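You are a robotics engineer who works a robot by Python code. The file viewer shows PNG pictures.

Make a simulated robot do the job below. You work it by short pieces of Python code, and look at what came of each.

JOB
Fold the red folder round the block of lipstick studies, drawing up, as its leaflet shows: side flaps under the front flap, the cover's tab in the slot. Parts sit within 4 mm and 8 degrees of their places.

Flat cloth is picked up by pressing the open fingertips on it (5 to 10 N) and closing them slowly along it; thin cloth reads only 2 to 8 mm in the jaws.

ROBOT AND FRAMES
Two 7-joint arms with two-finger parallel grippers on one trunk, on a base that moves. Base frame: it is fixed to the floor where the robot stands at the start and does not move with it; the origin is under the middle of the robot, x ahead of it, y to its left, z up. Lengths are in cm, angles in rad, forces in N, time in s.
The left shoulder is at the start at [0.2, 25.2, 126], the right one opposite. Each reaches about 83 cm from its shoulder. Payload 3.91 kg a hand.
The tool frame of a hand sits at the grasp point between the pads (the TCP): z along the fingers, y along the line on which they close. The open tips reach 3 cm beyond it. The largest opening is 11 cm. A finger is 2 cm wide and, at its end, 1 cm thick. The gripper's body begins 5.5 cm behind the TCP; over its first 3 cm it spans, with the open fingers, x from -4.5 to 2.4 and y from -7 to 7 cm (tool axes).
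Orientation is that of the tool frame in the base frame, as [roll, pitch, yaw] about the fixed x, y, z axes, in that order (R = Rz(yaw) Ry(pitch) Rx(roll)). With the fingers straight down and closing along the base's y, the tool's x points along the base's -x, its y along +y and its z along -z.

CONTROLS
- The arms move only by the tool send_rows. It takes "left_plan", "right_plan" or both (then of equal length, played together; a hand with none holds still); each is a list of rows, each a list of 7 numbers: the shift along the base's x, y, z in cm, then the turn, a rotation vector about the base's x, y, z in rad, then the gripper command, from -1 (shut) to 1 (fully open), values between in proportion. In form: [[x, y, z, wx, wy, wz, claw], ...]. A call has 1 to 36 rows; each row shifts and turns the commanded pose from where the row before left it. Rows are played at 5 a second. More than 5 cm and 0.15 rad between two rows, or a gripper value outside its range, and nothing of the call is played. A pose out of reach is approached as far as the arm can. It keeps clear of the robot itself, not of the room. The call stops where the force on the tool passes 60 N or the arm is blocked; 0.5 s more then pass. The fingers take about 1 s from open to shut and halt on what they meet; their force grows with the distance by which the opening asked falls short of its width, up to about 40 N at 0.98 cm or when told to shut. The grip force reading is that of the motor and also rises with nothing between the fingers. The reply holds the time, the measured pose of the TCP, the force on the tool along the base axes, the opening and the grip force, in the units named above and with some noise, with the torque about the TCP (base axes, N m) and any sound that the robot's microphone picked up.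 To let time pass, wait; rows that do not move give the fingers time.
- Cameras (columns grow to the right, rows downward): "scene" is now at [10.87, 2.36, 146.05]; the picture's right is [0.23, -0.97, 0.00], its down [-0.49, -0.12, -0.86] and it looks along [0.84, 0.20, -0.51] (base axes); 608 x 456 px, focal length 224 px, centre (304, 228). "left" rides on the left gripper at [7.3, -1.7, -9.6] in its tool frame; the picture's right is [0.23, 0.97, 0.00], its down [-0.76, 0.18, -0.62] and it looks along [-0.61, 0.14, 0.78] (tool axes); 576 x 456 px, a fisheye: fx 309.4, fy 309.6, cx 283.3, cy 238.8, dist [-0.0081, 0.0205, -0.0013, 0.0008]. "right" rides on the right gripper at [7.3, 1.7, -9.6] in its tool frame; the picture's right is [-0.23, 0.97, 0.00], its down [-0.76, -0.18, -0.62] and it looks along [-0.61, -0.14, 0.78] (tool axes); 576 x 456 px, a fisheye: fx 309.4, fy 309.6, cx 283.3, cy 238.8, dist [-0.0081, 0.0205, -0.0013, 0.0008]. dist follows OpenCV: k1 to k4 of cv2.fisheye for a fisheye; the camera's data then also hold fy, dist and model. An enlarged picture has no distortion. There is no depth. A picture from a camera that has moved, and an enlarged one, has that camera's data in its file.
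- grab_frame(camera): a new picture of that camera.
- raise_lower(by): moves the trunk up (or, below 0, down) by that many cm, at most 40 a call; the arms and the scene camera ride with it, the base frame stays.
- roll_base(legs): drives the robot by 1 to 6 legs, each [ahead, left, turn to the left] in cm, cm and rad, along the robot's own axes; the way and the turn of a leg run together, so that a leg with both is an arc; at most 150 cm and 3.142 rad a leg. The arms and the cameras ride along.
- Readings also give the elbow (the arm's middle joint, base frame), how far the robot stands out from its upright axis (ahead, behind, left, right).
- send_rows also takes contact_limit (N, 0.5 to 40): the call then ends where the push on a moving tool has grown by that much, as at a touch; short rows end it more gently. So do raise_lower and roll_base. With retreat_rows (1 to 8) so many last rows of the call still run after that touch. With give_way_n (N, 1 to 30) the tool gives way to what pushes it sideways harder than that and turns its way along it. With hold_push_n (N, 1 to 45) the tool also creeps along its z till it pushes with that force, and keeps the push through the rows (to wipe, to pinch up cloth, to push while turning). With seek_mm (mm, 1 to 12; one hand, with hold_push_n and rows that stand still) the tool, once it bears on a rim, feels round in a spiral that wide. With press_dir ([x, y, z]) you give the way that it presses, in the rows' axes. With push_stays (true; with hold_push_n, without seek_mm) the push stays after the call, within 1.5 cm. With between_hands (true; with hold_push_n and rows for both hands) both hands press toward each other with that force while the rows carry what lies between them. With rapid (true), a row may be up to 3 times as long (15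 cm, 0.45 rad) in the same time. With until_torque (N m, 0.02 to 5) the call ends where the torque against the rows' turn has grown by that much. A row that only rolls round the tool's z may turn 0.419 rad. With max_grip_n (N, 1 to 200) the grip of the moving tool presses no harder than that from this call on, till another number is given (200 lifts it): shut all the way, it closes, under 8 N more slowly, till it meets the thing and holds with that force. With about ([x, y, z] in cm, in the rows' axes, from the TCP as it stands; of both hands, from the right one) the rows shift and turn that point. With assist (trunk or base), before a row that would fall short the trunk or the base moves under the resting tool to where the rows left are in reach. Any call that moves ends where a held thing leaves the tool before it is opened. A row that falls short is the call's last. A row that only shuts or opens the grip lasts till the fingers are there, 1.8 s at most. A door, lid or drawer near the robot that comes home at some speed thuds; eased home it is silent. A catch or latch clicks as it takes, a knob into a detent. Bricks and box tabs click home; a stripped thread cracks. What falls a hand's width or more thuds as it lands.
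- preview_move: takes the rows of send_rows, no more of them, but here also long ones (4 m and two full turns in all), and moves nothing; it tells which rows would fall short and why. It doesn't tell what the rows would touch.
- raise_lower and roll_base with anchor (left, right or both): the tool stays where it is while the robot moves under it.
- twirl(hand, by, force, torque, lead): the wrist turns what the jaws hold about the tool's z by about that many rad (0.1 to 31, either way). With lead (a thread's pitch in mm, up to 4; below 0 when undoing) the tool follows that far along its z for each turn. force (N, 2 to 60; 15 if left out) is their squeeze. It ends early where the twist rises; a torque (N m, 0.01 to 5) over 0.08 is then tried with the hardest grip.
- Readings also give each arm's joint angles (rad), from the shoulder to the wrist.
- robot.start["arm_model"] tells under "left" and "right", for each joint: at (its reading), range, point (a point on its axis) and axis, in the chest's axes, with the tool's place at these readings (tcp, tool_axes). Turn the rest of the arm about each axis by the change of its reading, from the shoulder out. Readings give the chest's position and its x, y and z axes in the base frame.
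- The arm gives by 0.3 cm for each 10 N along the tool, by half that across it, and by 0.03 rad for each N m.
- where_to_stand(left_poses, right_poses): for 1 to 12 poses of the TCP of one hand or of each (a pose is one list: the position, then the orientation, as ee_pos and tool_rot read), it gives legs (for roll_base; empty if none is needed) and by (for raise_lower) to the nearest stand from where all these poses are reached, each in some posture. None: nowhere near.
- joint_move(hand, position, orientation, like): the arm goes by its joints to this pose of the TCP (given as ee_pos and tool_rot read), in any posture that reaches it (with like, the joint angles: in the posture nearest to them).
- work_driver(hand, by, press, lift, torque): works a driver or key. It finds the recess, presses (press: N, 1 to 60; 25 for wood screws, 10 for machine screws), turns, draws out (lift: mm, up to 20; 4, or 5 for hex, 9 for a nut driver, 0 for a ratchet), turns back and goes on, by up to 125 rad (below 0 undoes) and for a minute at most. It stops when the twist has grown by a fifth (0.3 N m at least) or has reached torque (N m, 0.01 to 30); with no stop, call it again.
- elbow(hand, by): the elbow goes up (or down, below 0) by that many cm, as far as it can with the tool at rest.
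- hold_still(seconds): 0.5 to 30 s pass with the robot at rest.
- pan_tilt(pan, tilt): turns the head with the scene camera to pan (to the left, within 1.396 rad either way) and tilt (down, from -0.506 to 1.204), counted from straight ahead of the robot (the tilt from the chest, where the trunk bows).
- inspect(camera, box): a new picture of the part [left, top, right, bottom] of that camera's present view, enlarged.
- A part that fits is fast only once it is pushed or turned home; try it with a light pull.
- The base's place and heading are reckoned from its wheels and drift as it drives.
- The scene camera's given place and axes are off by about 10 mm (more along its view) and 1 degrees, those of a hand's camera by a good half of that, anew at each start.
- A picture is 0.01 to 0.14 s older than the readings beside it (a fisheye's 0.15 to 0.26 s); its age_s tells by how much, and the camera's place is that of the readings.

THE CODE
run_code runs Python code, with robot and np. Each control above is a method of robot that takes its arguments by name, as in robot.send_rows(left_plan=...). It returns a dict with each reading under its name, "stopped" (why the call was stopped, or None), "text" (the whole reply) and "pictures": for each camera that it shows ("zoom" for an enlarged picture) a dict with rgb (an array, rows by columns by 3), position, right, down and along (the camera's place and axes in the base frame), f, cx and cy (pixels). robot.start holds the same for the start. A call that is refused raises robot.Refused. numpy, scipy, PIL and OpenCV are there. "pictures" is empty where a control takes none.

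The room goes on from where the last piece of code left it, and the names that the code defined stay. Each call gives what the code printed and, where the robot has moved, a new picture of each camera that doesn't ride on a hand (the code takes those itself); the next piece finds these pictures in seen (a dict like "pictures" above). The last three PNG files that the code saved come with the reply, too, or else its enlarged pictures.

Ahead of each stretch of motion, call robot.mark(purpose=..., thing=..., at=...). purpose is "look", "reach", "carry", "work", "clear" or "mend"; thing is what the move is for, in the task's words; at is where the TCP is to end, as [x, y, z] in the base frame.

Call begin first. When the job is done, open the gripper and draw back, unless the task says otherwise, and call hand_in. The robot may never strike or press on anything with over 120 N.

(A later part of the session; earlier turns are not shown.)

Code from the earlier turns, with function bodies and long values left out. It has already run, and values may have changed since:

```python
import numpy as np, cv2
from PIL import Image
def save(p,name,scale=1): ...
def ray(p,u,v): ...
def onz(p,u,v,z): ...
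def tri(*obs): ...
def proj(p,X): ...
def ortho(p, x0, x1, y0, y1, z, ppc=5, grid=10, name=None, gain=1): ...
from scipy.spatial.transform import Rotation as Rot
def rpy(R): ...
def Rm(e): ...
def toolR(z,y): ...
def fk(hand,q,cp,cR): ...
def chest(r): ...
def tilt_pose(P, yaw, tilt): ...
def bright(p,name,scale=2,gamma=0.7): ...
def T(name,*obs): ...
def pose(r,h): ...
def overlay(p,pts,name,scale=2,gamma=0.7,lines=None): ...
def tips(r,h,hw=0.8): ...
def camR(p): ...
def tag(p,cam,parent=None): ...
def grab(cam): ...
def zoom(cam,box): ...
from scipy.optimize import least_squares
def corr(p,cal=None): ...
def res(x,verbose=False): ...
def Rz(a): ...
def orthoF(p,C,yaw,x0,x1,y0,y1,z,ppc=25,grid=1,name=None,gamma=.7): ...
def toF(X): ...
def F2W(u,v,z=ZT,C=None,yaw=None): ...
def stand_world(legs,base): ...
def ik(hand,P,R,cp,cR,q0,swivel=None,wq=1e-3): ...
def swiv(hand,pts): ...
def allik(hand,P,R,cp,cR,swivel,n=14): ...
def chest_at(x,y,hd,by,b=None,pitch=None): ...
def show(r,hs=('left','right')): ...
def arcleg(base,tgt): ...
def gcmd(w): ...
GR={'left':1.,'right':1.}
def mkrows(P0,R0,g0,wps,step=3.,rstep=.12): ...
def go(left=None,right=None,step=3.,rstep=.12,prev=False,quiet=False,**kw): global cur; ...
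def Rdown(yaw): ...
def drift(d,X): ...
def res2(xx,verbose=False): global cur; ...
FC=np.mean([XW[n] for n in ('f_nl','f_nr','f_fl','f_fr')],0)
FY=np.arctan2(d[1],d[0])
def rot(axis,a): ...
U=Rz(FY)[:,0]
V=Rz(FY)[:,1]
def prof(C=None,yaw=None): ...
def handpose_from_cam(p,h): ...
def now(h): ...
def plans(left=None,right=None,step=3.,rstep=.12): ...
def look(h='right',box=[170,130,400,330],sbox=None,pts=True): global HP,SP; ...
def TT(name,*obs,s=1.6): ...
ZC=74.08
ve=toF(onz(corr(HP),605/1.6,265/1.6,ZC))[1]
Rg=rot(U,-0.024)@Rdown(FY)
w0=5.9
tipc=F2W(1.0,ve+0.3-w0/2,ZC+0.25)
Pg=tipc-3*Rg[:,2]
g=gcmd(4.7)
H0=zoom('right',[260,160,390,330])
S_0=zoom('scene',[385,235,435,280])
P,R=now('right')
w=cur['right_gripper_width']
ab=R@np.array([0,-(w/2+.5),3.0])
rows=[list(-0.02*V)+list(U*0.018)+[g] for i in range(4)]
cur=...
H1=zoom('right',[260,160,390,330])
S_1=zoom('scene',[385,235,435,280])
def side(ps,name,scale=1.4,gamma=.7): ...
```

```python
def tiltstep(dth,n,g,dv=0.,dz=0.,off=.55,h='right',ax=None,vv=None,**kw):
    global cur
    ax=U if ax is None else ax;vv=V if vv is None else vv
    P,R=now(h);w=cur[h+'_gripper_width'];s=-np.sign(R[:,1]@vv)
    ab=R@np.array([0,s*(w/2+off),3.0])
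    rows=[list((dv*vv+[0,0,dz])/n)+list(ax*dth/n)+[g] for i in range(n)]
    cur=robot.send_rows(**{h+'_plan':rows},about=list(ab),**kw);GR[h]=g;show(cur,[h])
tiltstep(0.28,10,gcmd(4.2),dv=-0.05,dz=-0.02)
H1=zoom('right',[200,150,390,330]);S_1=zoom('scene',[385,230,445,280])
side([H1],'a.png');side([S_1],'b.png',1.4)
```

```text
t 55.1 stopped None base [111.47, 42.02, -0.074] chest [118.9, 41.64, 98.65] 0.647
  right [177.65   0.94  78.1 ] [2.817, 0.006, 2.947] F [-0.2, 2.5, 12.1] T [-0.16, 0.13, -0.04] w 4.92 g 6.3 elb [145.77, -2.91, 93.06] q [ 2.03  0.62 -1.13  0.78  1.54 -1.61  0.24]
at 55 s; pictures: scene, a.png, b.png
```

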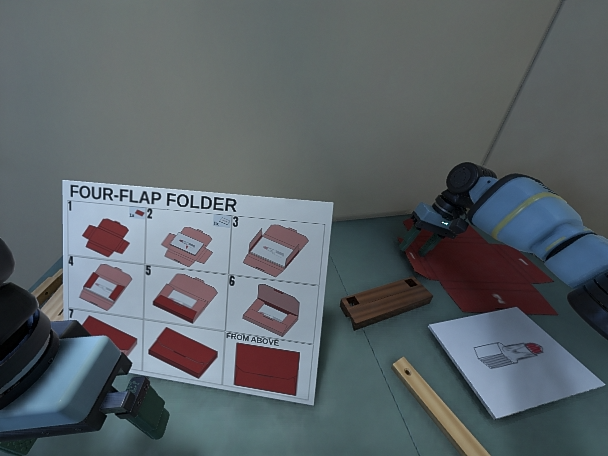

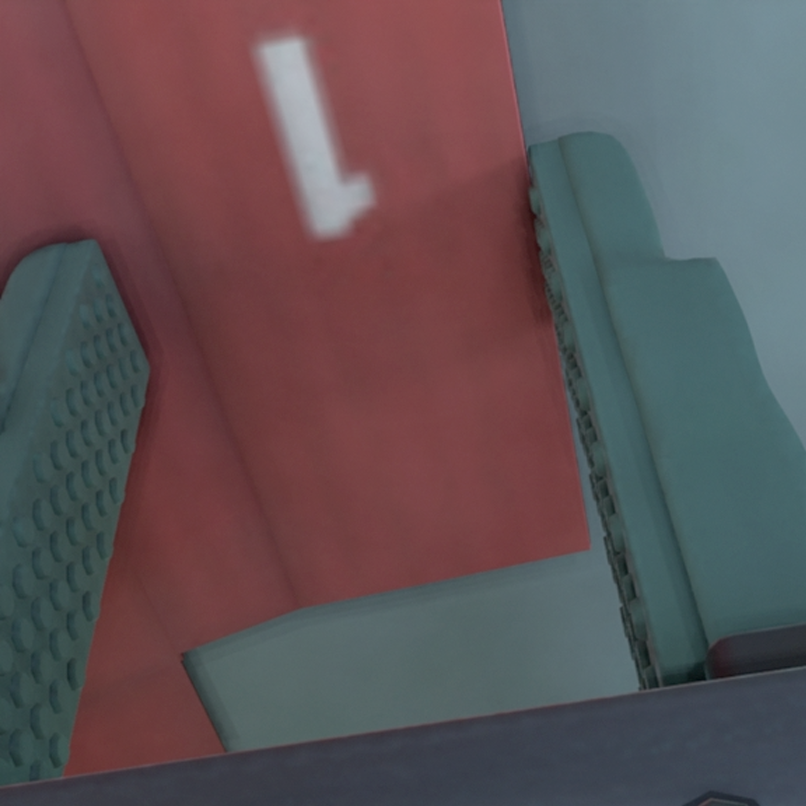

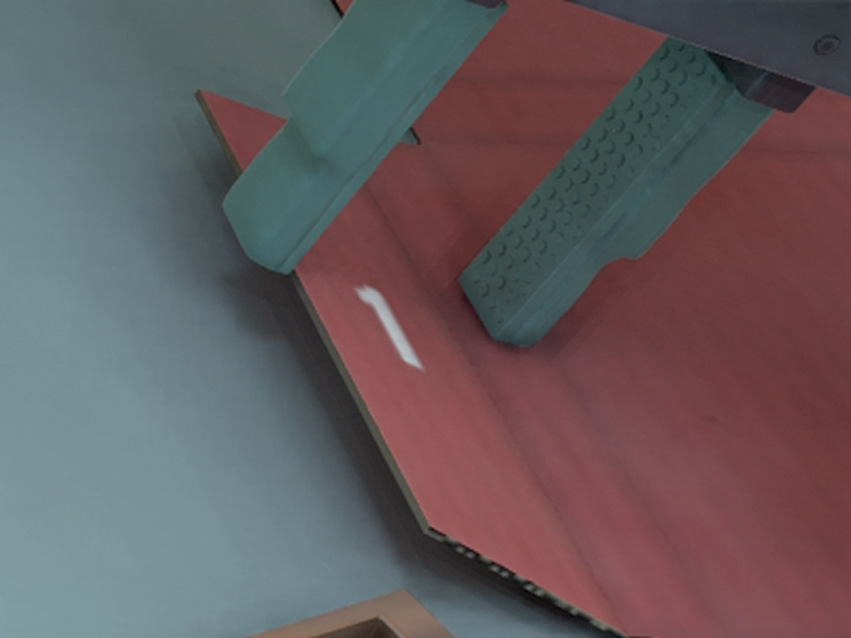

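```python
tiltstep(0.53,12,gcmd(3.6),dv=-0.08,dz=-0.12,off=.7)
H1=zoom('right',[200,150,390,330]);S_1=zoom('scene',[385,220,455,280])
side([H1],'a.png');side([S_1],'b.png',1.4)
```

```text
t 59.8 stopped None base [111.47, 42.02, -0.074] chest [118.93, 41.62, 98.68] 0.647
  right [177.16  -1.31  78.15] [2.321, 0.004, 2.95] F [-0.9, 1.9, 7.1] T [0.07, 0.06, -0.04] w 3.6 g 0.0 elb [147.63, 0.17, 94.25] q [ 2.05  0.5  -0.89  0.18  1.76 -1.71 -0.2 ]
at 60 s; pictures: scene, a.png, b.png
```

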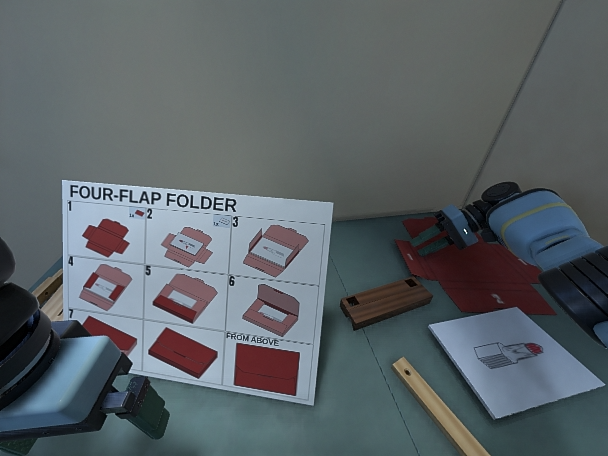

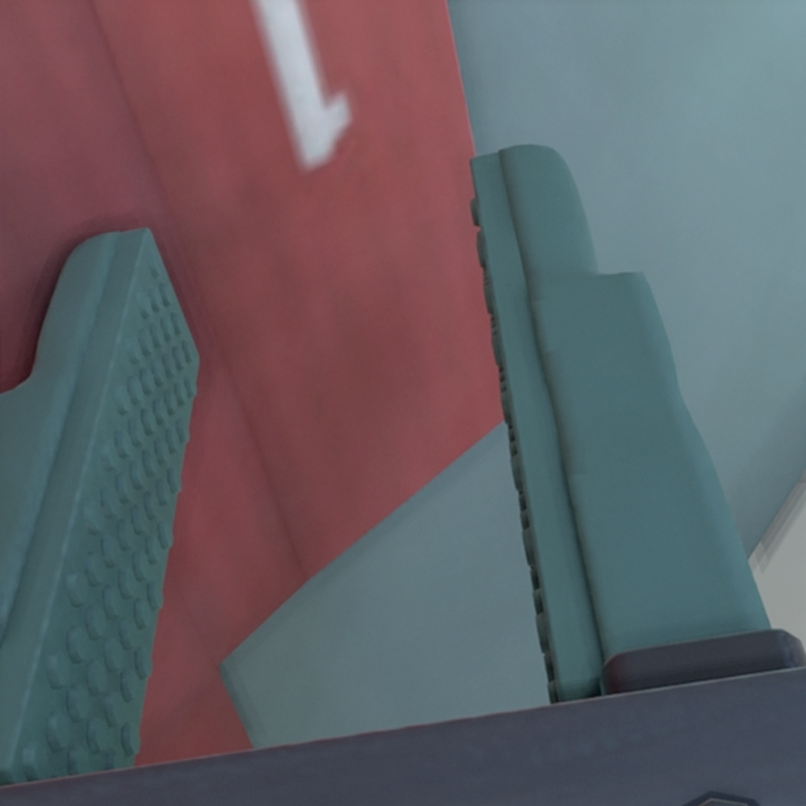

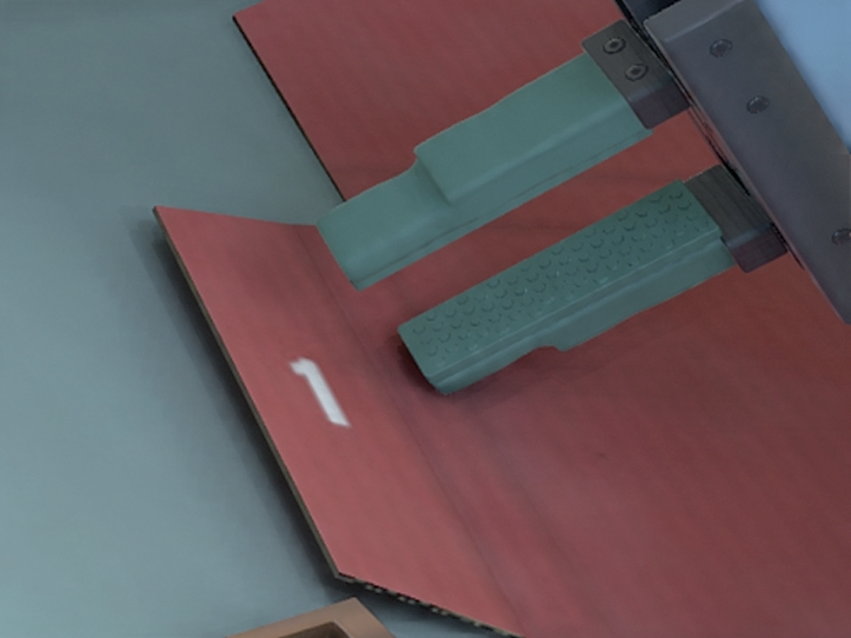

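```python
DIM=dict(bu=7.68,bv=11.12,sw=2.0,sf=4.47,su=6.85,fw=2.35,ff=6.37,fv=9.97,slot=5.3,cw=2.62,cf=10.1,cf0=8.1,cv=8.1,tab=1.36)
def fpts(s):
    """s: dict x,y,z,yaw,L1,L2,R1,R2,F1,F2,C1,C2,C3 (rad)"""
    D=DIM;o={};Z=np.array([0,0,1.]);eu=np.array([1.,0,0]);ev=np.array([0,1.,0])
    def dr(e,a): return e*np.cos(a)+Z*np.sin(a)
    for nm,sg in (('L',1),('R',-1)):
        e=ev*sg;h1=e*D['bv'];h2=h1+D['sw']*dr(e,s[nm+'1']);t=h2+D['sf']*dr(e,s[nm+'1']+s[nm+'2'])
        for k,su in (('f',-1),('c',1)):
            o['n'+nm+k]=h1+eu*su*D['bu'];o[nm+'h'+k]=h2+eu*su*(D['bu']-.05);o[nm+'e'+k]=t+eu*su*D['su']
    h1=-eu*D['bu'];h2=h1+D['fw']*dr(-eu,s['F1']);df=dr(-eu,s['F1']+s['F2'])
    c1=eu*D['bu'];c2=c1+D['cw']*dr(eu,s['C1']);dc=dr(eu,s['C1']+s['C2']);ce=c2+D['cf']*dc;dt=dr(eu,s['C1']+s['C2']+s['C3'])
    for k,sg in (('L',1),('R',-1)):
        e=ev*sg
        o['Fh'+k]=h2+e*(D['bv']-.05);o['Fe'+k]=h2+D['ff']*df+e*D['fv'];o['slot'+k]=h2+D['slot']*df+e*2.6
        o['Ch'+k]=c2+e*(D['bv']-.05);o['Cs'+k]=c2+D['cf0']*dc+e*(D['bv']-.05);o['Ce'+k]=ce+e*D['cv'];o['Tr'+k]=ce+e*2.52;o['Tt'+k]=ce+D['tab']*dt+e*2.05
    R=Rz(s['yaw'])
    if 'rx' in s: R=R@Rot.from_rotvec([s['rx'],s['ry'],0]).as_matrix()
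    return {k:R@v+[s['x'],s['y'],s['z']] for k,v in o.items()}
OUT=[['nLf','nLc','nRc','nRf','nLf'],['nLf','Lhf','Lef','Lec','Lhc','nLc'],['Lhf','Lhc'],['nRf','Rhf','Ref','Rec','Rhc','nRc'],['Rhf','Rhc'],
['nLf','FhL','FeL','FeR','FhR','nRf'],['FhL','FhR'],['slotL','slotR'],['nLc','ChL','CsL','CeL','CeR','CsR','ChR','nRc'],['ChL','ChR'],['TrL','TtL','TtR','TrR']]
def flines(s):
    o=fpts(s);return [[o[k] for k in l] for l in OUT]
def ffit(s,free,obs,verbose=True):
    """obs: (pic,scale,{name:(u,v)})"""
    cs=[corr(o[0]) for o in obs]
    def f(x):
        t=dict(s);t.update(zip(free,x));o=fpts(t)
        return np.concatenate([proj(c,o[k])*sc-uv for c,(p,sc,d) in zip(cs,obs) for k,uv in d.items()])
    so=least_squares(f,[s[k] for k in free]);t=dict(s);t.update(zip(free,map(float,so.x)))
    if verbose: print({k:round(float(np.degrees(t[k])),1) if k not in 'xyz' else round(t[k],2) for k in free},'res',np.round(so.fun,0))
    return t
FS=dict(x=FC[0],y=FC[1],z=73.8,yaw=FY,L1=0,L2=0.3,R1=0,R2=0,F1=0,F2=0,C1=0,C2=0,C3=0)
SA=zoom('scene',[380,205,570,345]);bright(SA,'a.png');HA=zoom('right',[130,20,420,340]);bright(HA,'b.png')
```

```text
at 60 s; pictures: a.png, b.png
```

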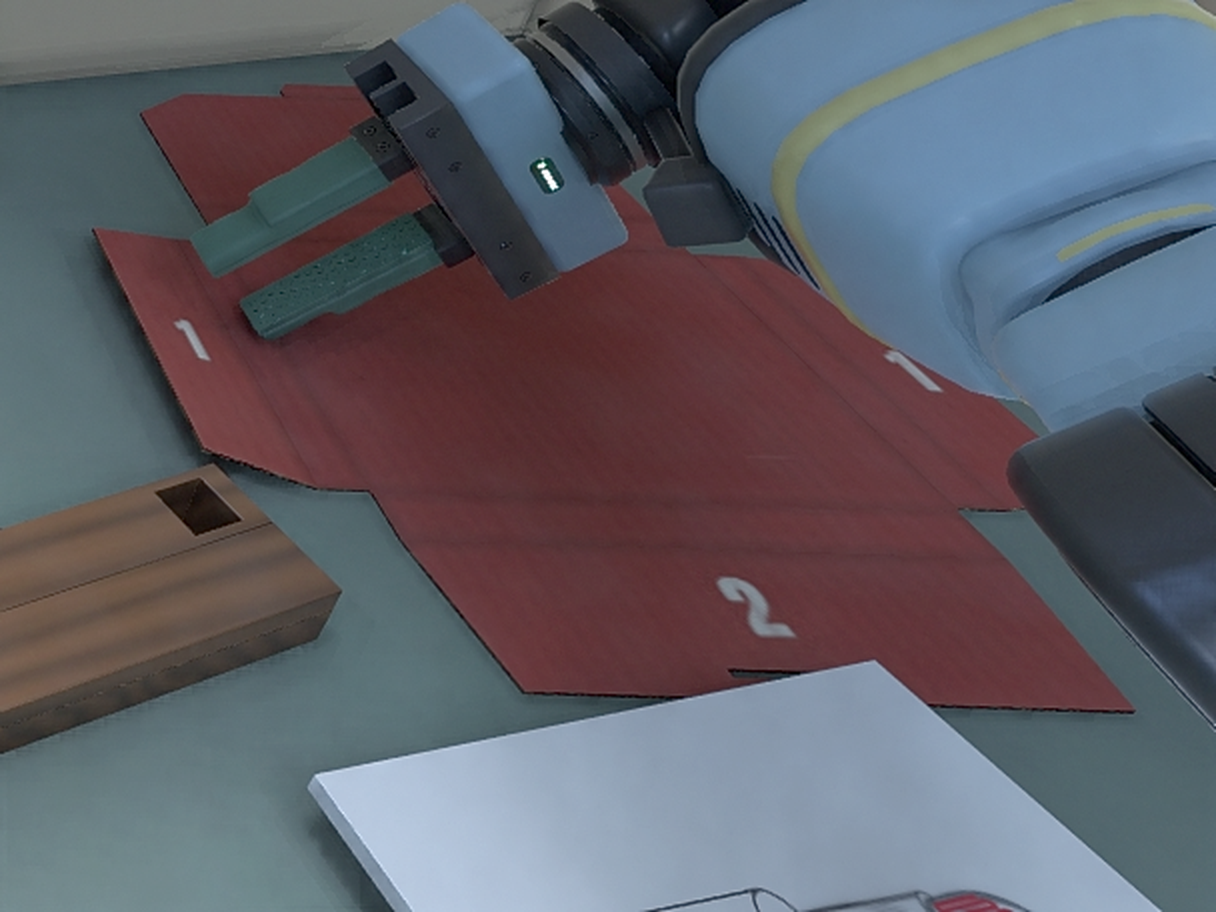

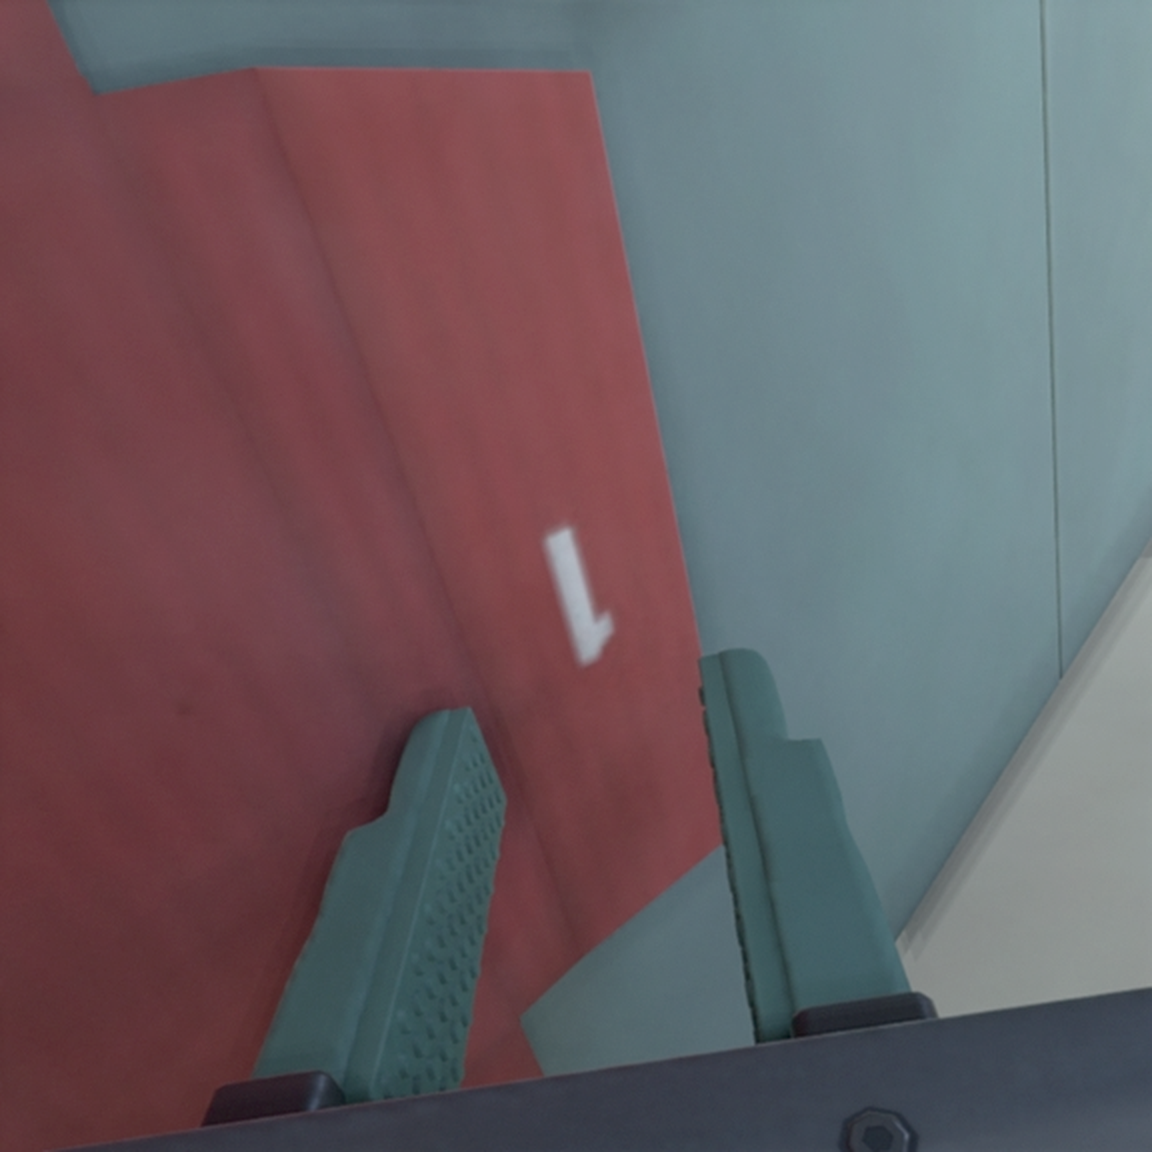

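```python
o1=(SA,2,dict(nLf=(372,490),nRf=(958,508),FeL=(526,691),FeR=(1134,710),Lef=(203,447),Lec=(94,229),Lhf=(316,486),CsL=(142,112)))
o2=(HA,2,dict(nLf=(98,95),Lhf=(256,68),Lef=(591,72),nLc=(520,1017),Lhc=(583,957)))
s1=ffit(FS,['x','y','z','yaw','L2'],[o1]);s2=ffit(s1,['x','y','z','yaw','L2'],[o2]);FS=ffit(FS,['x','y','z','yaw','L2'],[o1,o2])
print(now('right')[0],cur['right_ee_pos'])
```

```text
{'x': 173.69, 'y': -12.37, 'z': 73.82, 'yaw': -11.3, 'L2': 14.0} res [-2. -1.  0. -0.  1. -1.  1.  0.  0.  0. -1. -1.  1.  0.  0.  3.]
{'x': 173.7, 'y': -11.86, 'z': 73.9, 'yaw': -11.1, 'L2': 14.3} res [-3. -1.  3.  2.  0.  0. -0.  1.  1. -2.]
{'x': 173.64, 'y': -11.98, 'z': 74.04, 'yaw': -11.2, 'L2': 14.2} res [ -8.  -3.  -4.  -2.  -5.  -2.  -3.  -1.  -6.  -2.  -6.  -3.  -6.  -2.  -5.   1. -10.  -4.   0.  -1.   2.  -1.  -1.   8.   0.   5.]
[177.15  -1.1   78.16] [177.16, -1.31, 78.15]
at 60 s; pictures: none, as the robot has not moved
```

```python
FS=s2;FC=np.array([FS['x'],FS['y'],FS['z']]);FY=FS['yaw'];U=Rz(FY)[:,0];V=Rz(FY)[:,1]
w0=7.4;Pg=F2W(1.0,17.9-w0/2,77.45);Rg=Rdown(FY)
P,R=now('right')
robot.mark(purpose='mend',thing='red folder, left side flap',at=list(Pg))
Rmid=rot(U,0.4)@Rg
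go(right=[(P+[0,0,.8],None,None,1),(F2W(1,13.2,79.6),Rmid,gcmd(w0),4),(Pg+[0,0,1.2],Rg,None,4),(Pg,None,None,3)],max_grip_n=200)
look(box=[150,130,400,330],sbox=[385,225,455,280])
```

```text
t 62.6 stopped None base [111.47, 42.02, -0.074] chest [119.04, 41.59, 98.82] 0.647
  right [177.38   1.72  77.2 ] [-3.14, -0.003, 2.942] F [-0.6, 1.1, 1.1] T [-0.05, -0.01, -0.03] w 7.35 g 0.0 elb [147.12, -1.78, 93.87] q [ 2.06  0.58 -1.26  0.89  1.32 -1.67  0.4 ]
at 63 s; pictures: scene, a.png, b.png
```

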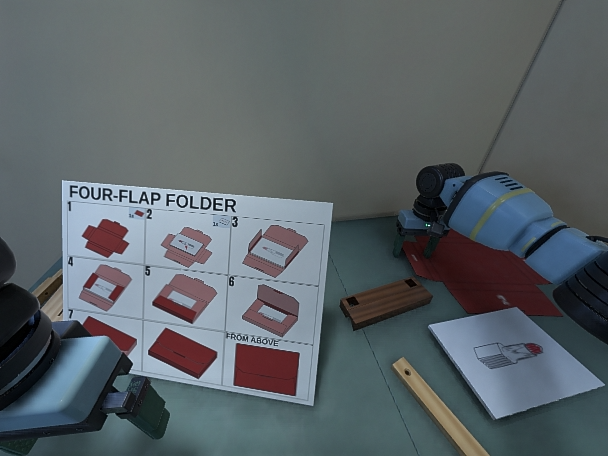

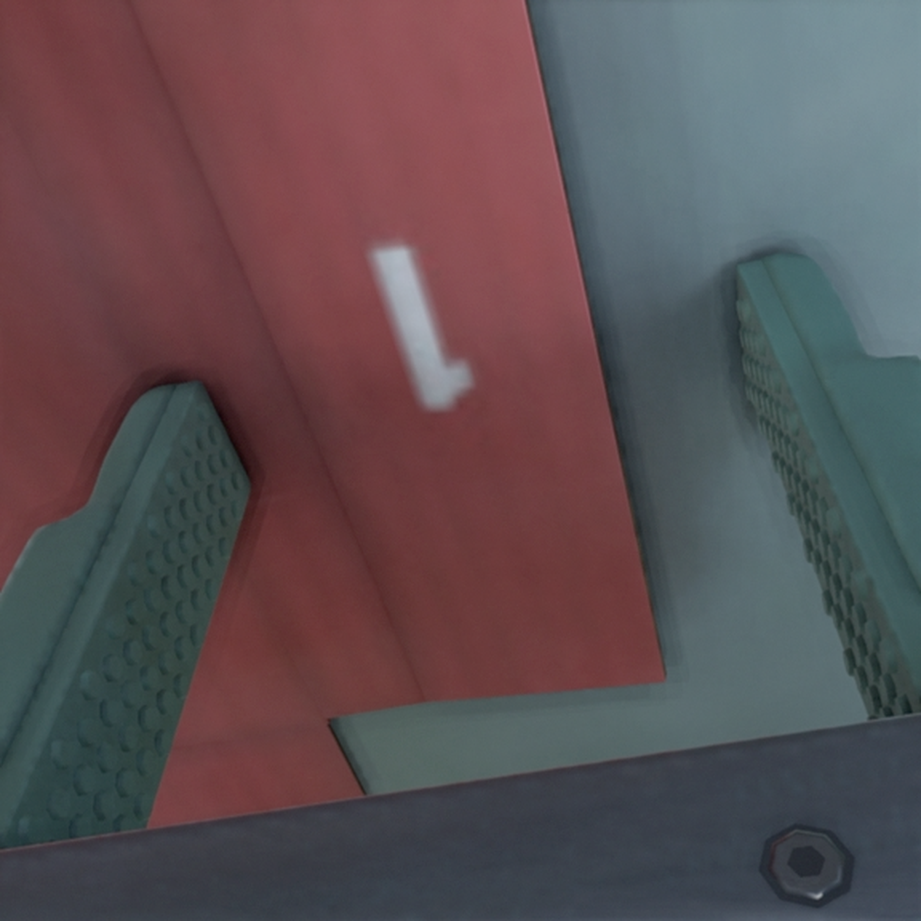

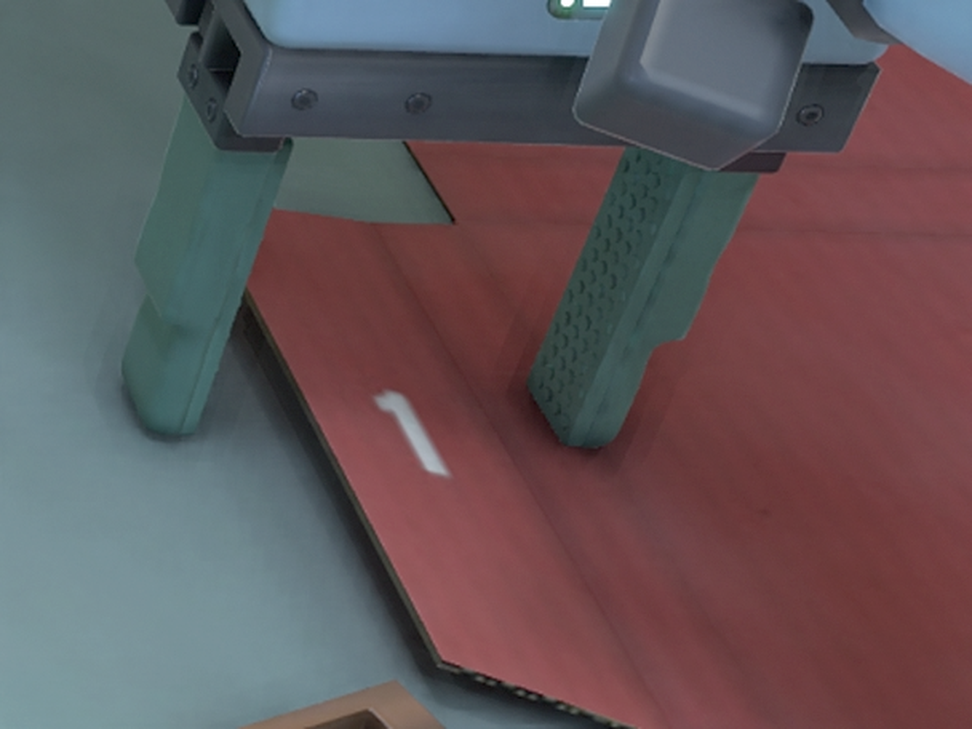

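```python
robot.mark(purpose='work',thing='red folder, left side flap',at=list(Pg-1.5*V))
g=GR['right']
rows=[[0,0,.4,0,0,0,g],list(-0.75*V)+[0,0,0,g],list(-0.75*V)+[0,0,0,g],[0,0,-.2,0,0,0,g],[0,0,-.25,0,0,0,g]]
cur=robot.send_rows(right_plan=rows);show(cur,['right'])
cur=robot.send_rows(right_plan=[[0,0,0,0,0,0,g]]*4,hold_push_n=11);show(cur,['right'])
g=gcmd(5.0);GR['right']=g
cur=robot.send_rows(right_plan=[[0,0,0,0,0,0,g]]*2,max_grip_n=9);show(cur,['right'])
look(box=[150,130,400,330],sbox=[385,225,455,280])
```

```text
t 63.8 stopped None base [111.47, 42.02, -0.074] chest [119.02, 41.59, 98.55] 0.648
  right [177.11   0.21  77.14] [-3.14, -0.003, 2.942] F [-0.4, 0.1, 2.4] T [-0.07, 0.0, -0.03] w 7.35 g 0.0 elb [146.56, -2.03, 94.57] q [ 2.09  0.6  -1.3   0.87  1.36 -1.65  0.37]
t 65.0 stopped None base [111.47, 42.02, -0.074] chest [118.98, 41.52, 98.61] 0.648
  right [177.13   0.36  77.16] [-3.13, 0.0, 2.942] F [-0.7, 0.8, 10.5] T [-0.4, 0.11, -0.03] w 7.35 g 0.0 elb [146.75, -1.99, 94.05] q [ 2.09  0.59 -1.3   0.87  1.35 -1.65  0.38]
t 70.4 stopped None base [111.47, 42.02, -0.074] chest [118.98, 41.52, 98.61] 0.648
  right [177.17   0.39  77.21] [-3.136, 0.001, 2.942] F [-1.6, 0.8, 10.4] T [-0.31, 0.08, 0.01] w 6.2 g 5.9 elb [146.75, -1.99, 94.05] q [ 2.09  0.59 -1.3   0.86  1.35 -1.65  0.37]
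at 71 s; pictures: scene, a.png, b.png
```

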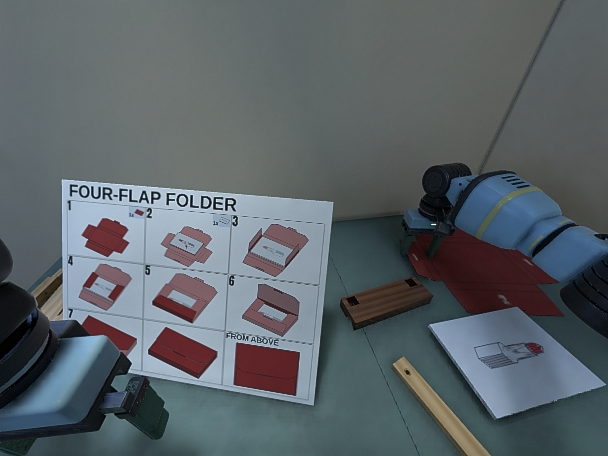

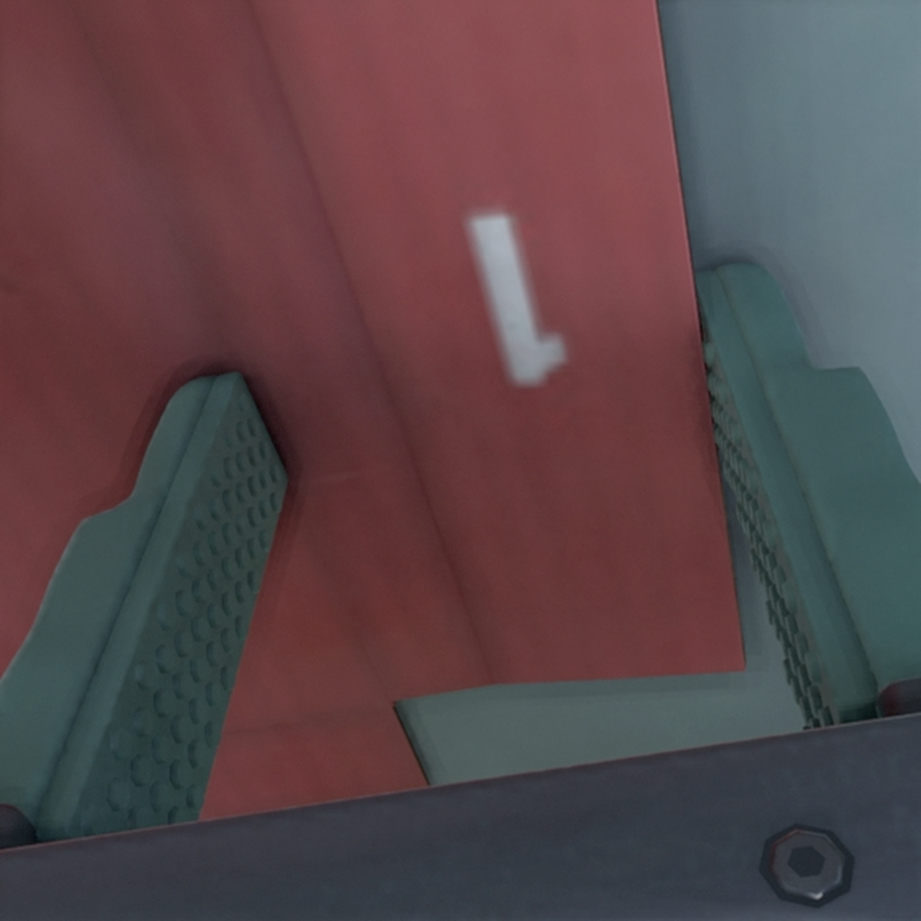

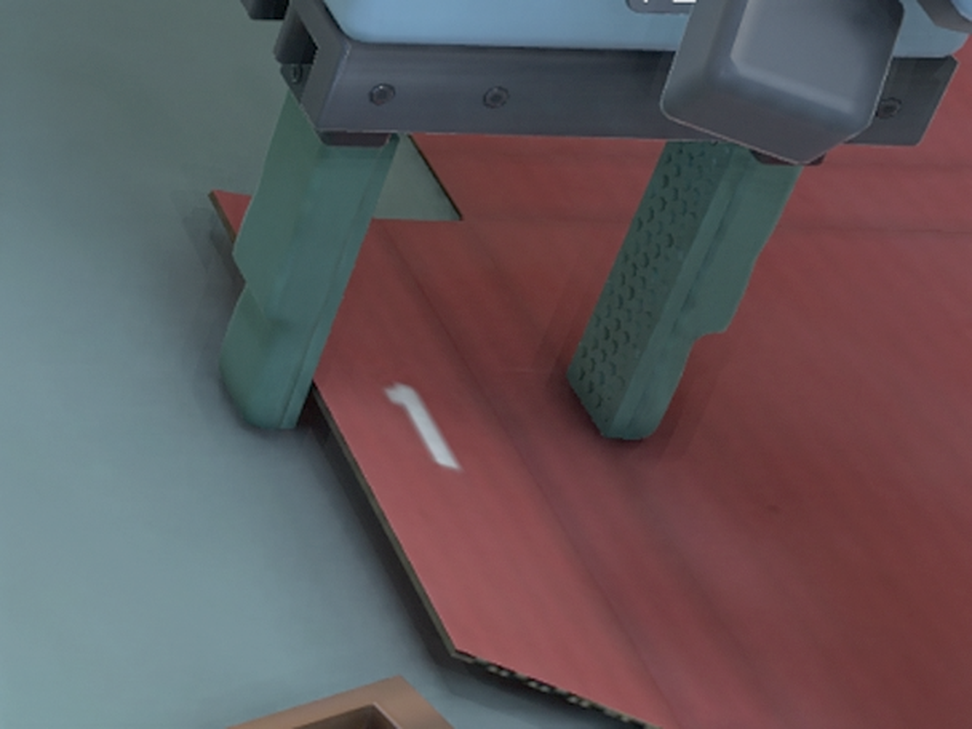

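```python
tiltstep(0.3,9,gcmd(4.2),dv=-0.15,dz=-0.05,off=.6)
if cur['right_grasp_force']>3:
    tiltstep(0.28,10,gcmd(4.2),dv=-0.25,dz=-0.16,off=.7)
look(box=[150,130,400,330],sbox=[385,220,455,280])
```

```text
t 75.5 stopped None base [111.47, 42.02, -0.074] chest [118.99, 41.54, 98.61] 0.648
  right [176.85  -0.72  77.97] [2.842, 0.006, 2.944] F [1.7, 1.8, 11.5] T [-0.13, 0.04, -0.03] w 5.33 g 6.2 elb [145.09, -3.86, 93.71] q [ 2.03  0.66 -1.14  0.79  1.53 -1.62  0.23]
t 77.8 stopped None base [111.46, 42.02, -0.074] chest [118.95, 41.54, 98.61] 0.647
  right [176.7   -2.06  78.34] [2.559, 0.001, 2.946] F [-2.8, 4.5, 13.8] T [0.09, 0.15, 0.0] w 4.23 g 3.0 elb [145.16, -3.23, 92.79] q [ 2.    0.64 -1.    0.58  1.7  -1.64  0.04]
at 78 s; pictures: scene, a.png, b.png
```

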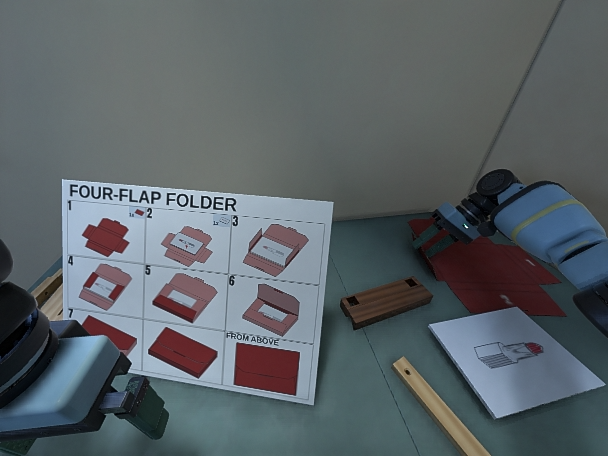

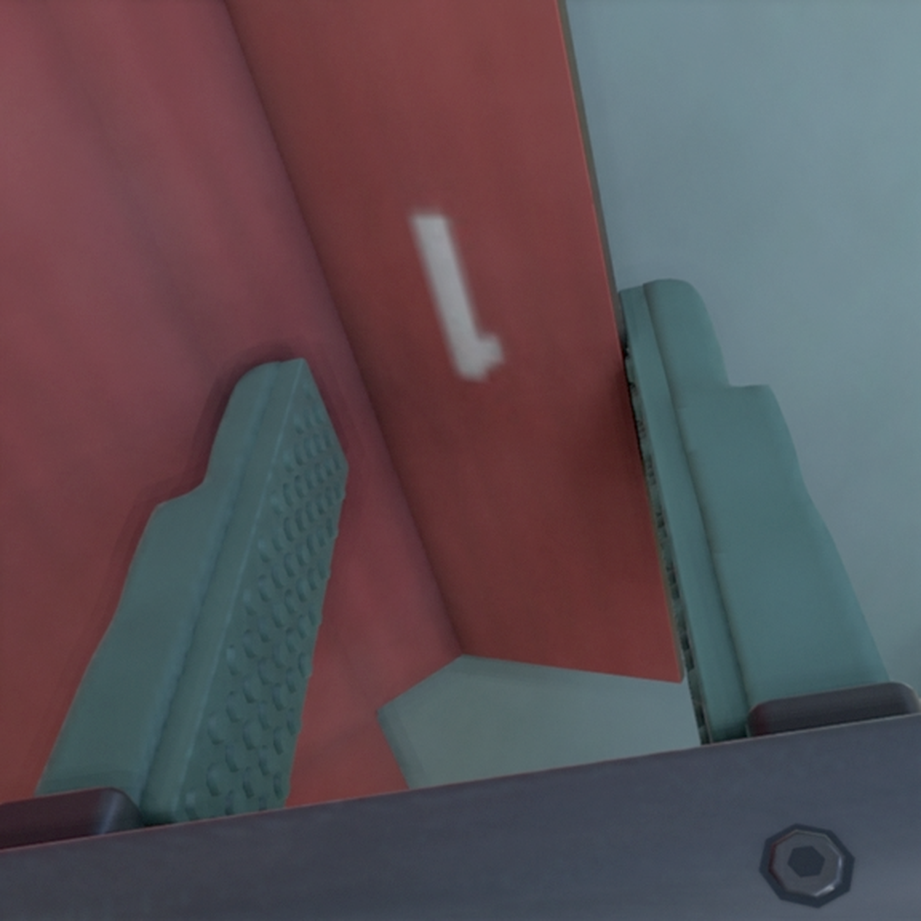

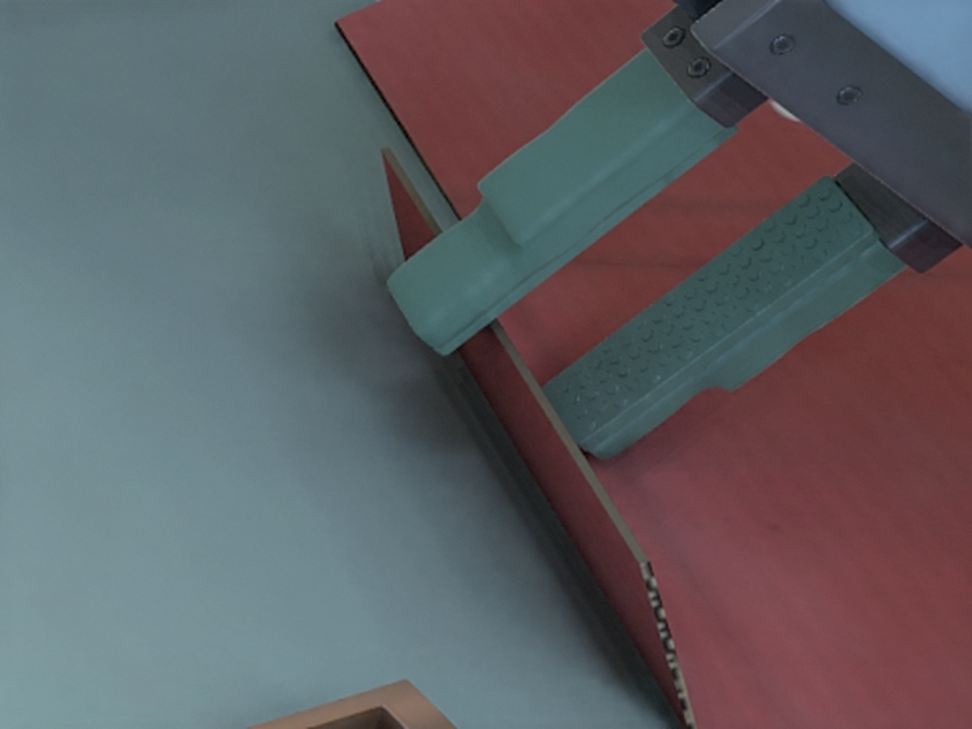

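```python
o2=(HP,1.6,dict(nLc=(379,711),Lhc=(463,656),Lec=(681,681)))
s2=ffit(FS,['x','y','L2'],[o2])
P,R=now('right');print(P)
g=gcmd(2.8);GR['right']=g
cur=robot.send_rows(right_plan=[[0,0,.25,0,0,0,g],[0,0,.25,0,0,0,g]],max_grip_n=12);show(cur,['right'])
P,R=now('right');w=cur['right_gripper_width'];E=P+R@np.array([0,-w/2,3.]);print(E)
ang=Rot.from_matrix(R@Rdown(FY).T).magnitude();wp=[]
for s in np.linspace(0,1,7)[1:]:
    Rs=rot(U,ang*(1-s))@Rdown(FY);Es=E.copy();Es[2]=E[2]+(74.5-E[2])*s
    wp.append((Es-Rs@np.array([0,-w/2,3.]),Rs,None,1))
if w<3.3: go(right=wp)
look(box=[150,130,400,330],sbox=[385,220,455,280])
```

```text
{'x': 173.24, 'y': -13.81, 'L2': 62.7} res [-3.  3.  2. -3.  1.  1.]
[176.72  -1.98  78.46]
t 79.0 stopped None base [111.47, 42.02, -0.074] chest [119.02, 41.52, 98.61] 0.648
  right [176.68  -2.08  78.57] [2.559, 0.002, 2.946] F [0.6, 2.9, 4.8] T [0.04, -0.01, -0.04] w 3.0 g 4.7 elb [145.24, -3.63, 92.75] q [ 2.    0.65 -1.    0.6   1.7  -1.65  0.05]
[176.69  -1.57  75.32]
t 80.7 stopped None base [111.47, 42.02, -0.074] chest [119.02, 41.66, 98.87] 0.645
  right [177.2    0.15  77.41] [3.14, 0.002, 2.95] F [1.0, 10.4, 6.9] T [0.17, 0.02, -0.03] w 2.99 g 5.5 elb [146.47, -1.95, 94.41] q [ 2.08  0.59 -1.28  0.85  1.35 -1.66  0.35]
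at 81 s; pictures: scene, a.png, b.png
```

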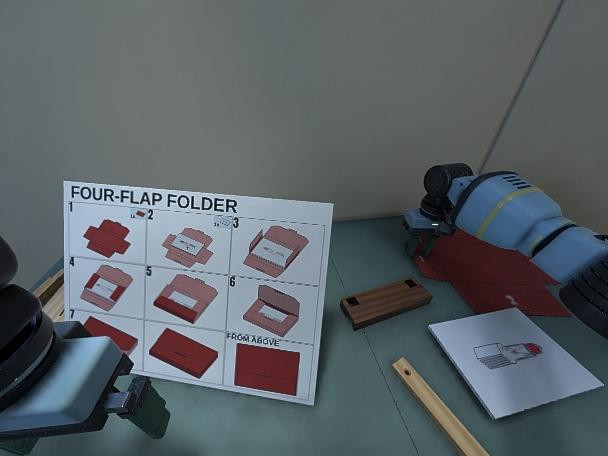

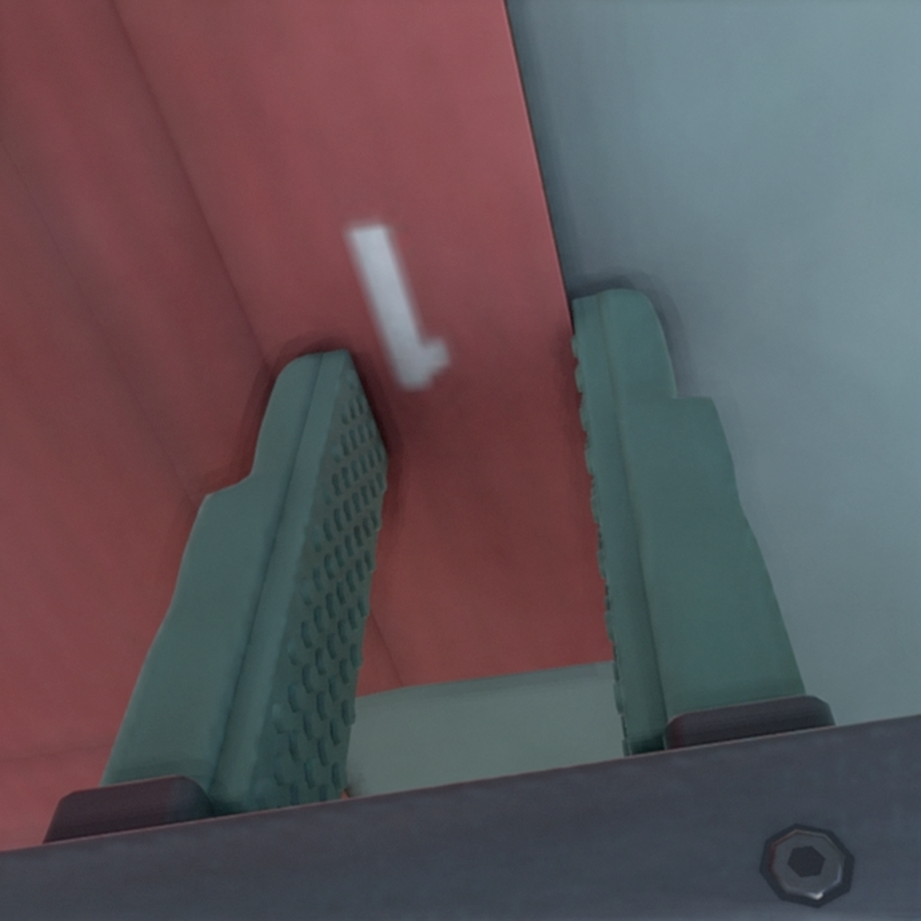

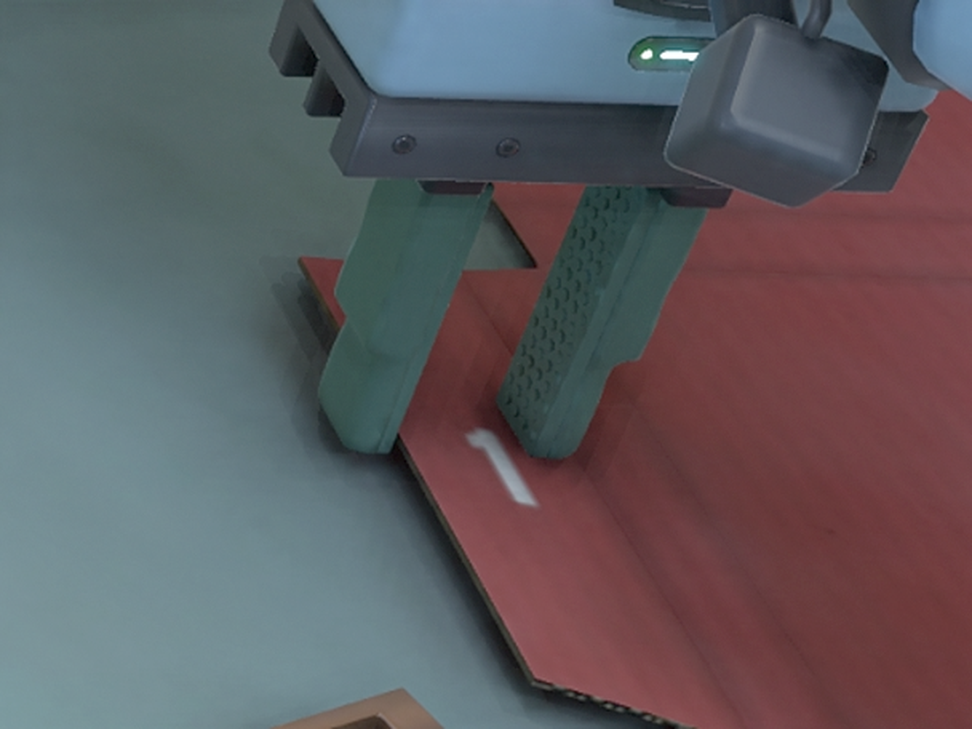

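```python
SA=zoom('scene',[400,205,590,345]);bright(SA,'a.png');HA=zoom('right',[130,20,420,340]);bright(HA,'b.png');bright(grab('right'),'c.png',1.5)
```

```text
at 81 s; pictures: a.png, b.png, c.png
```

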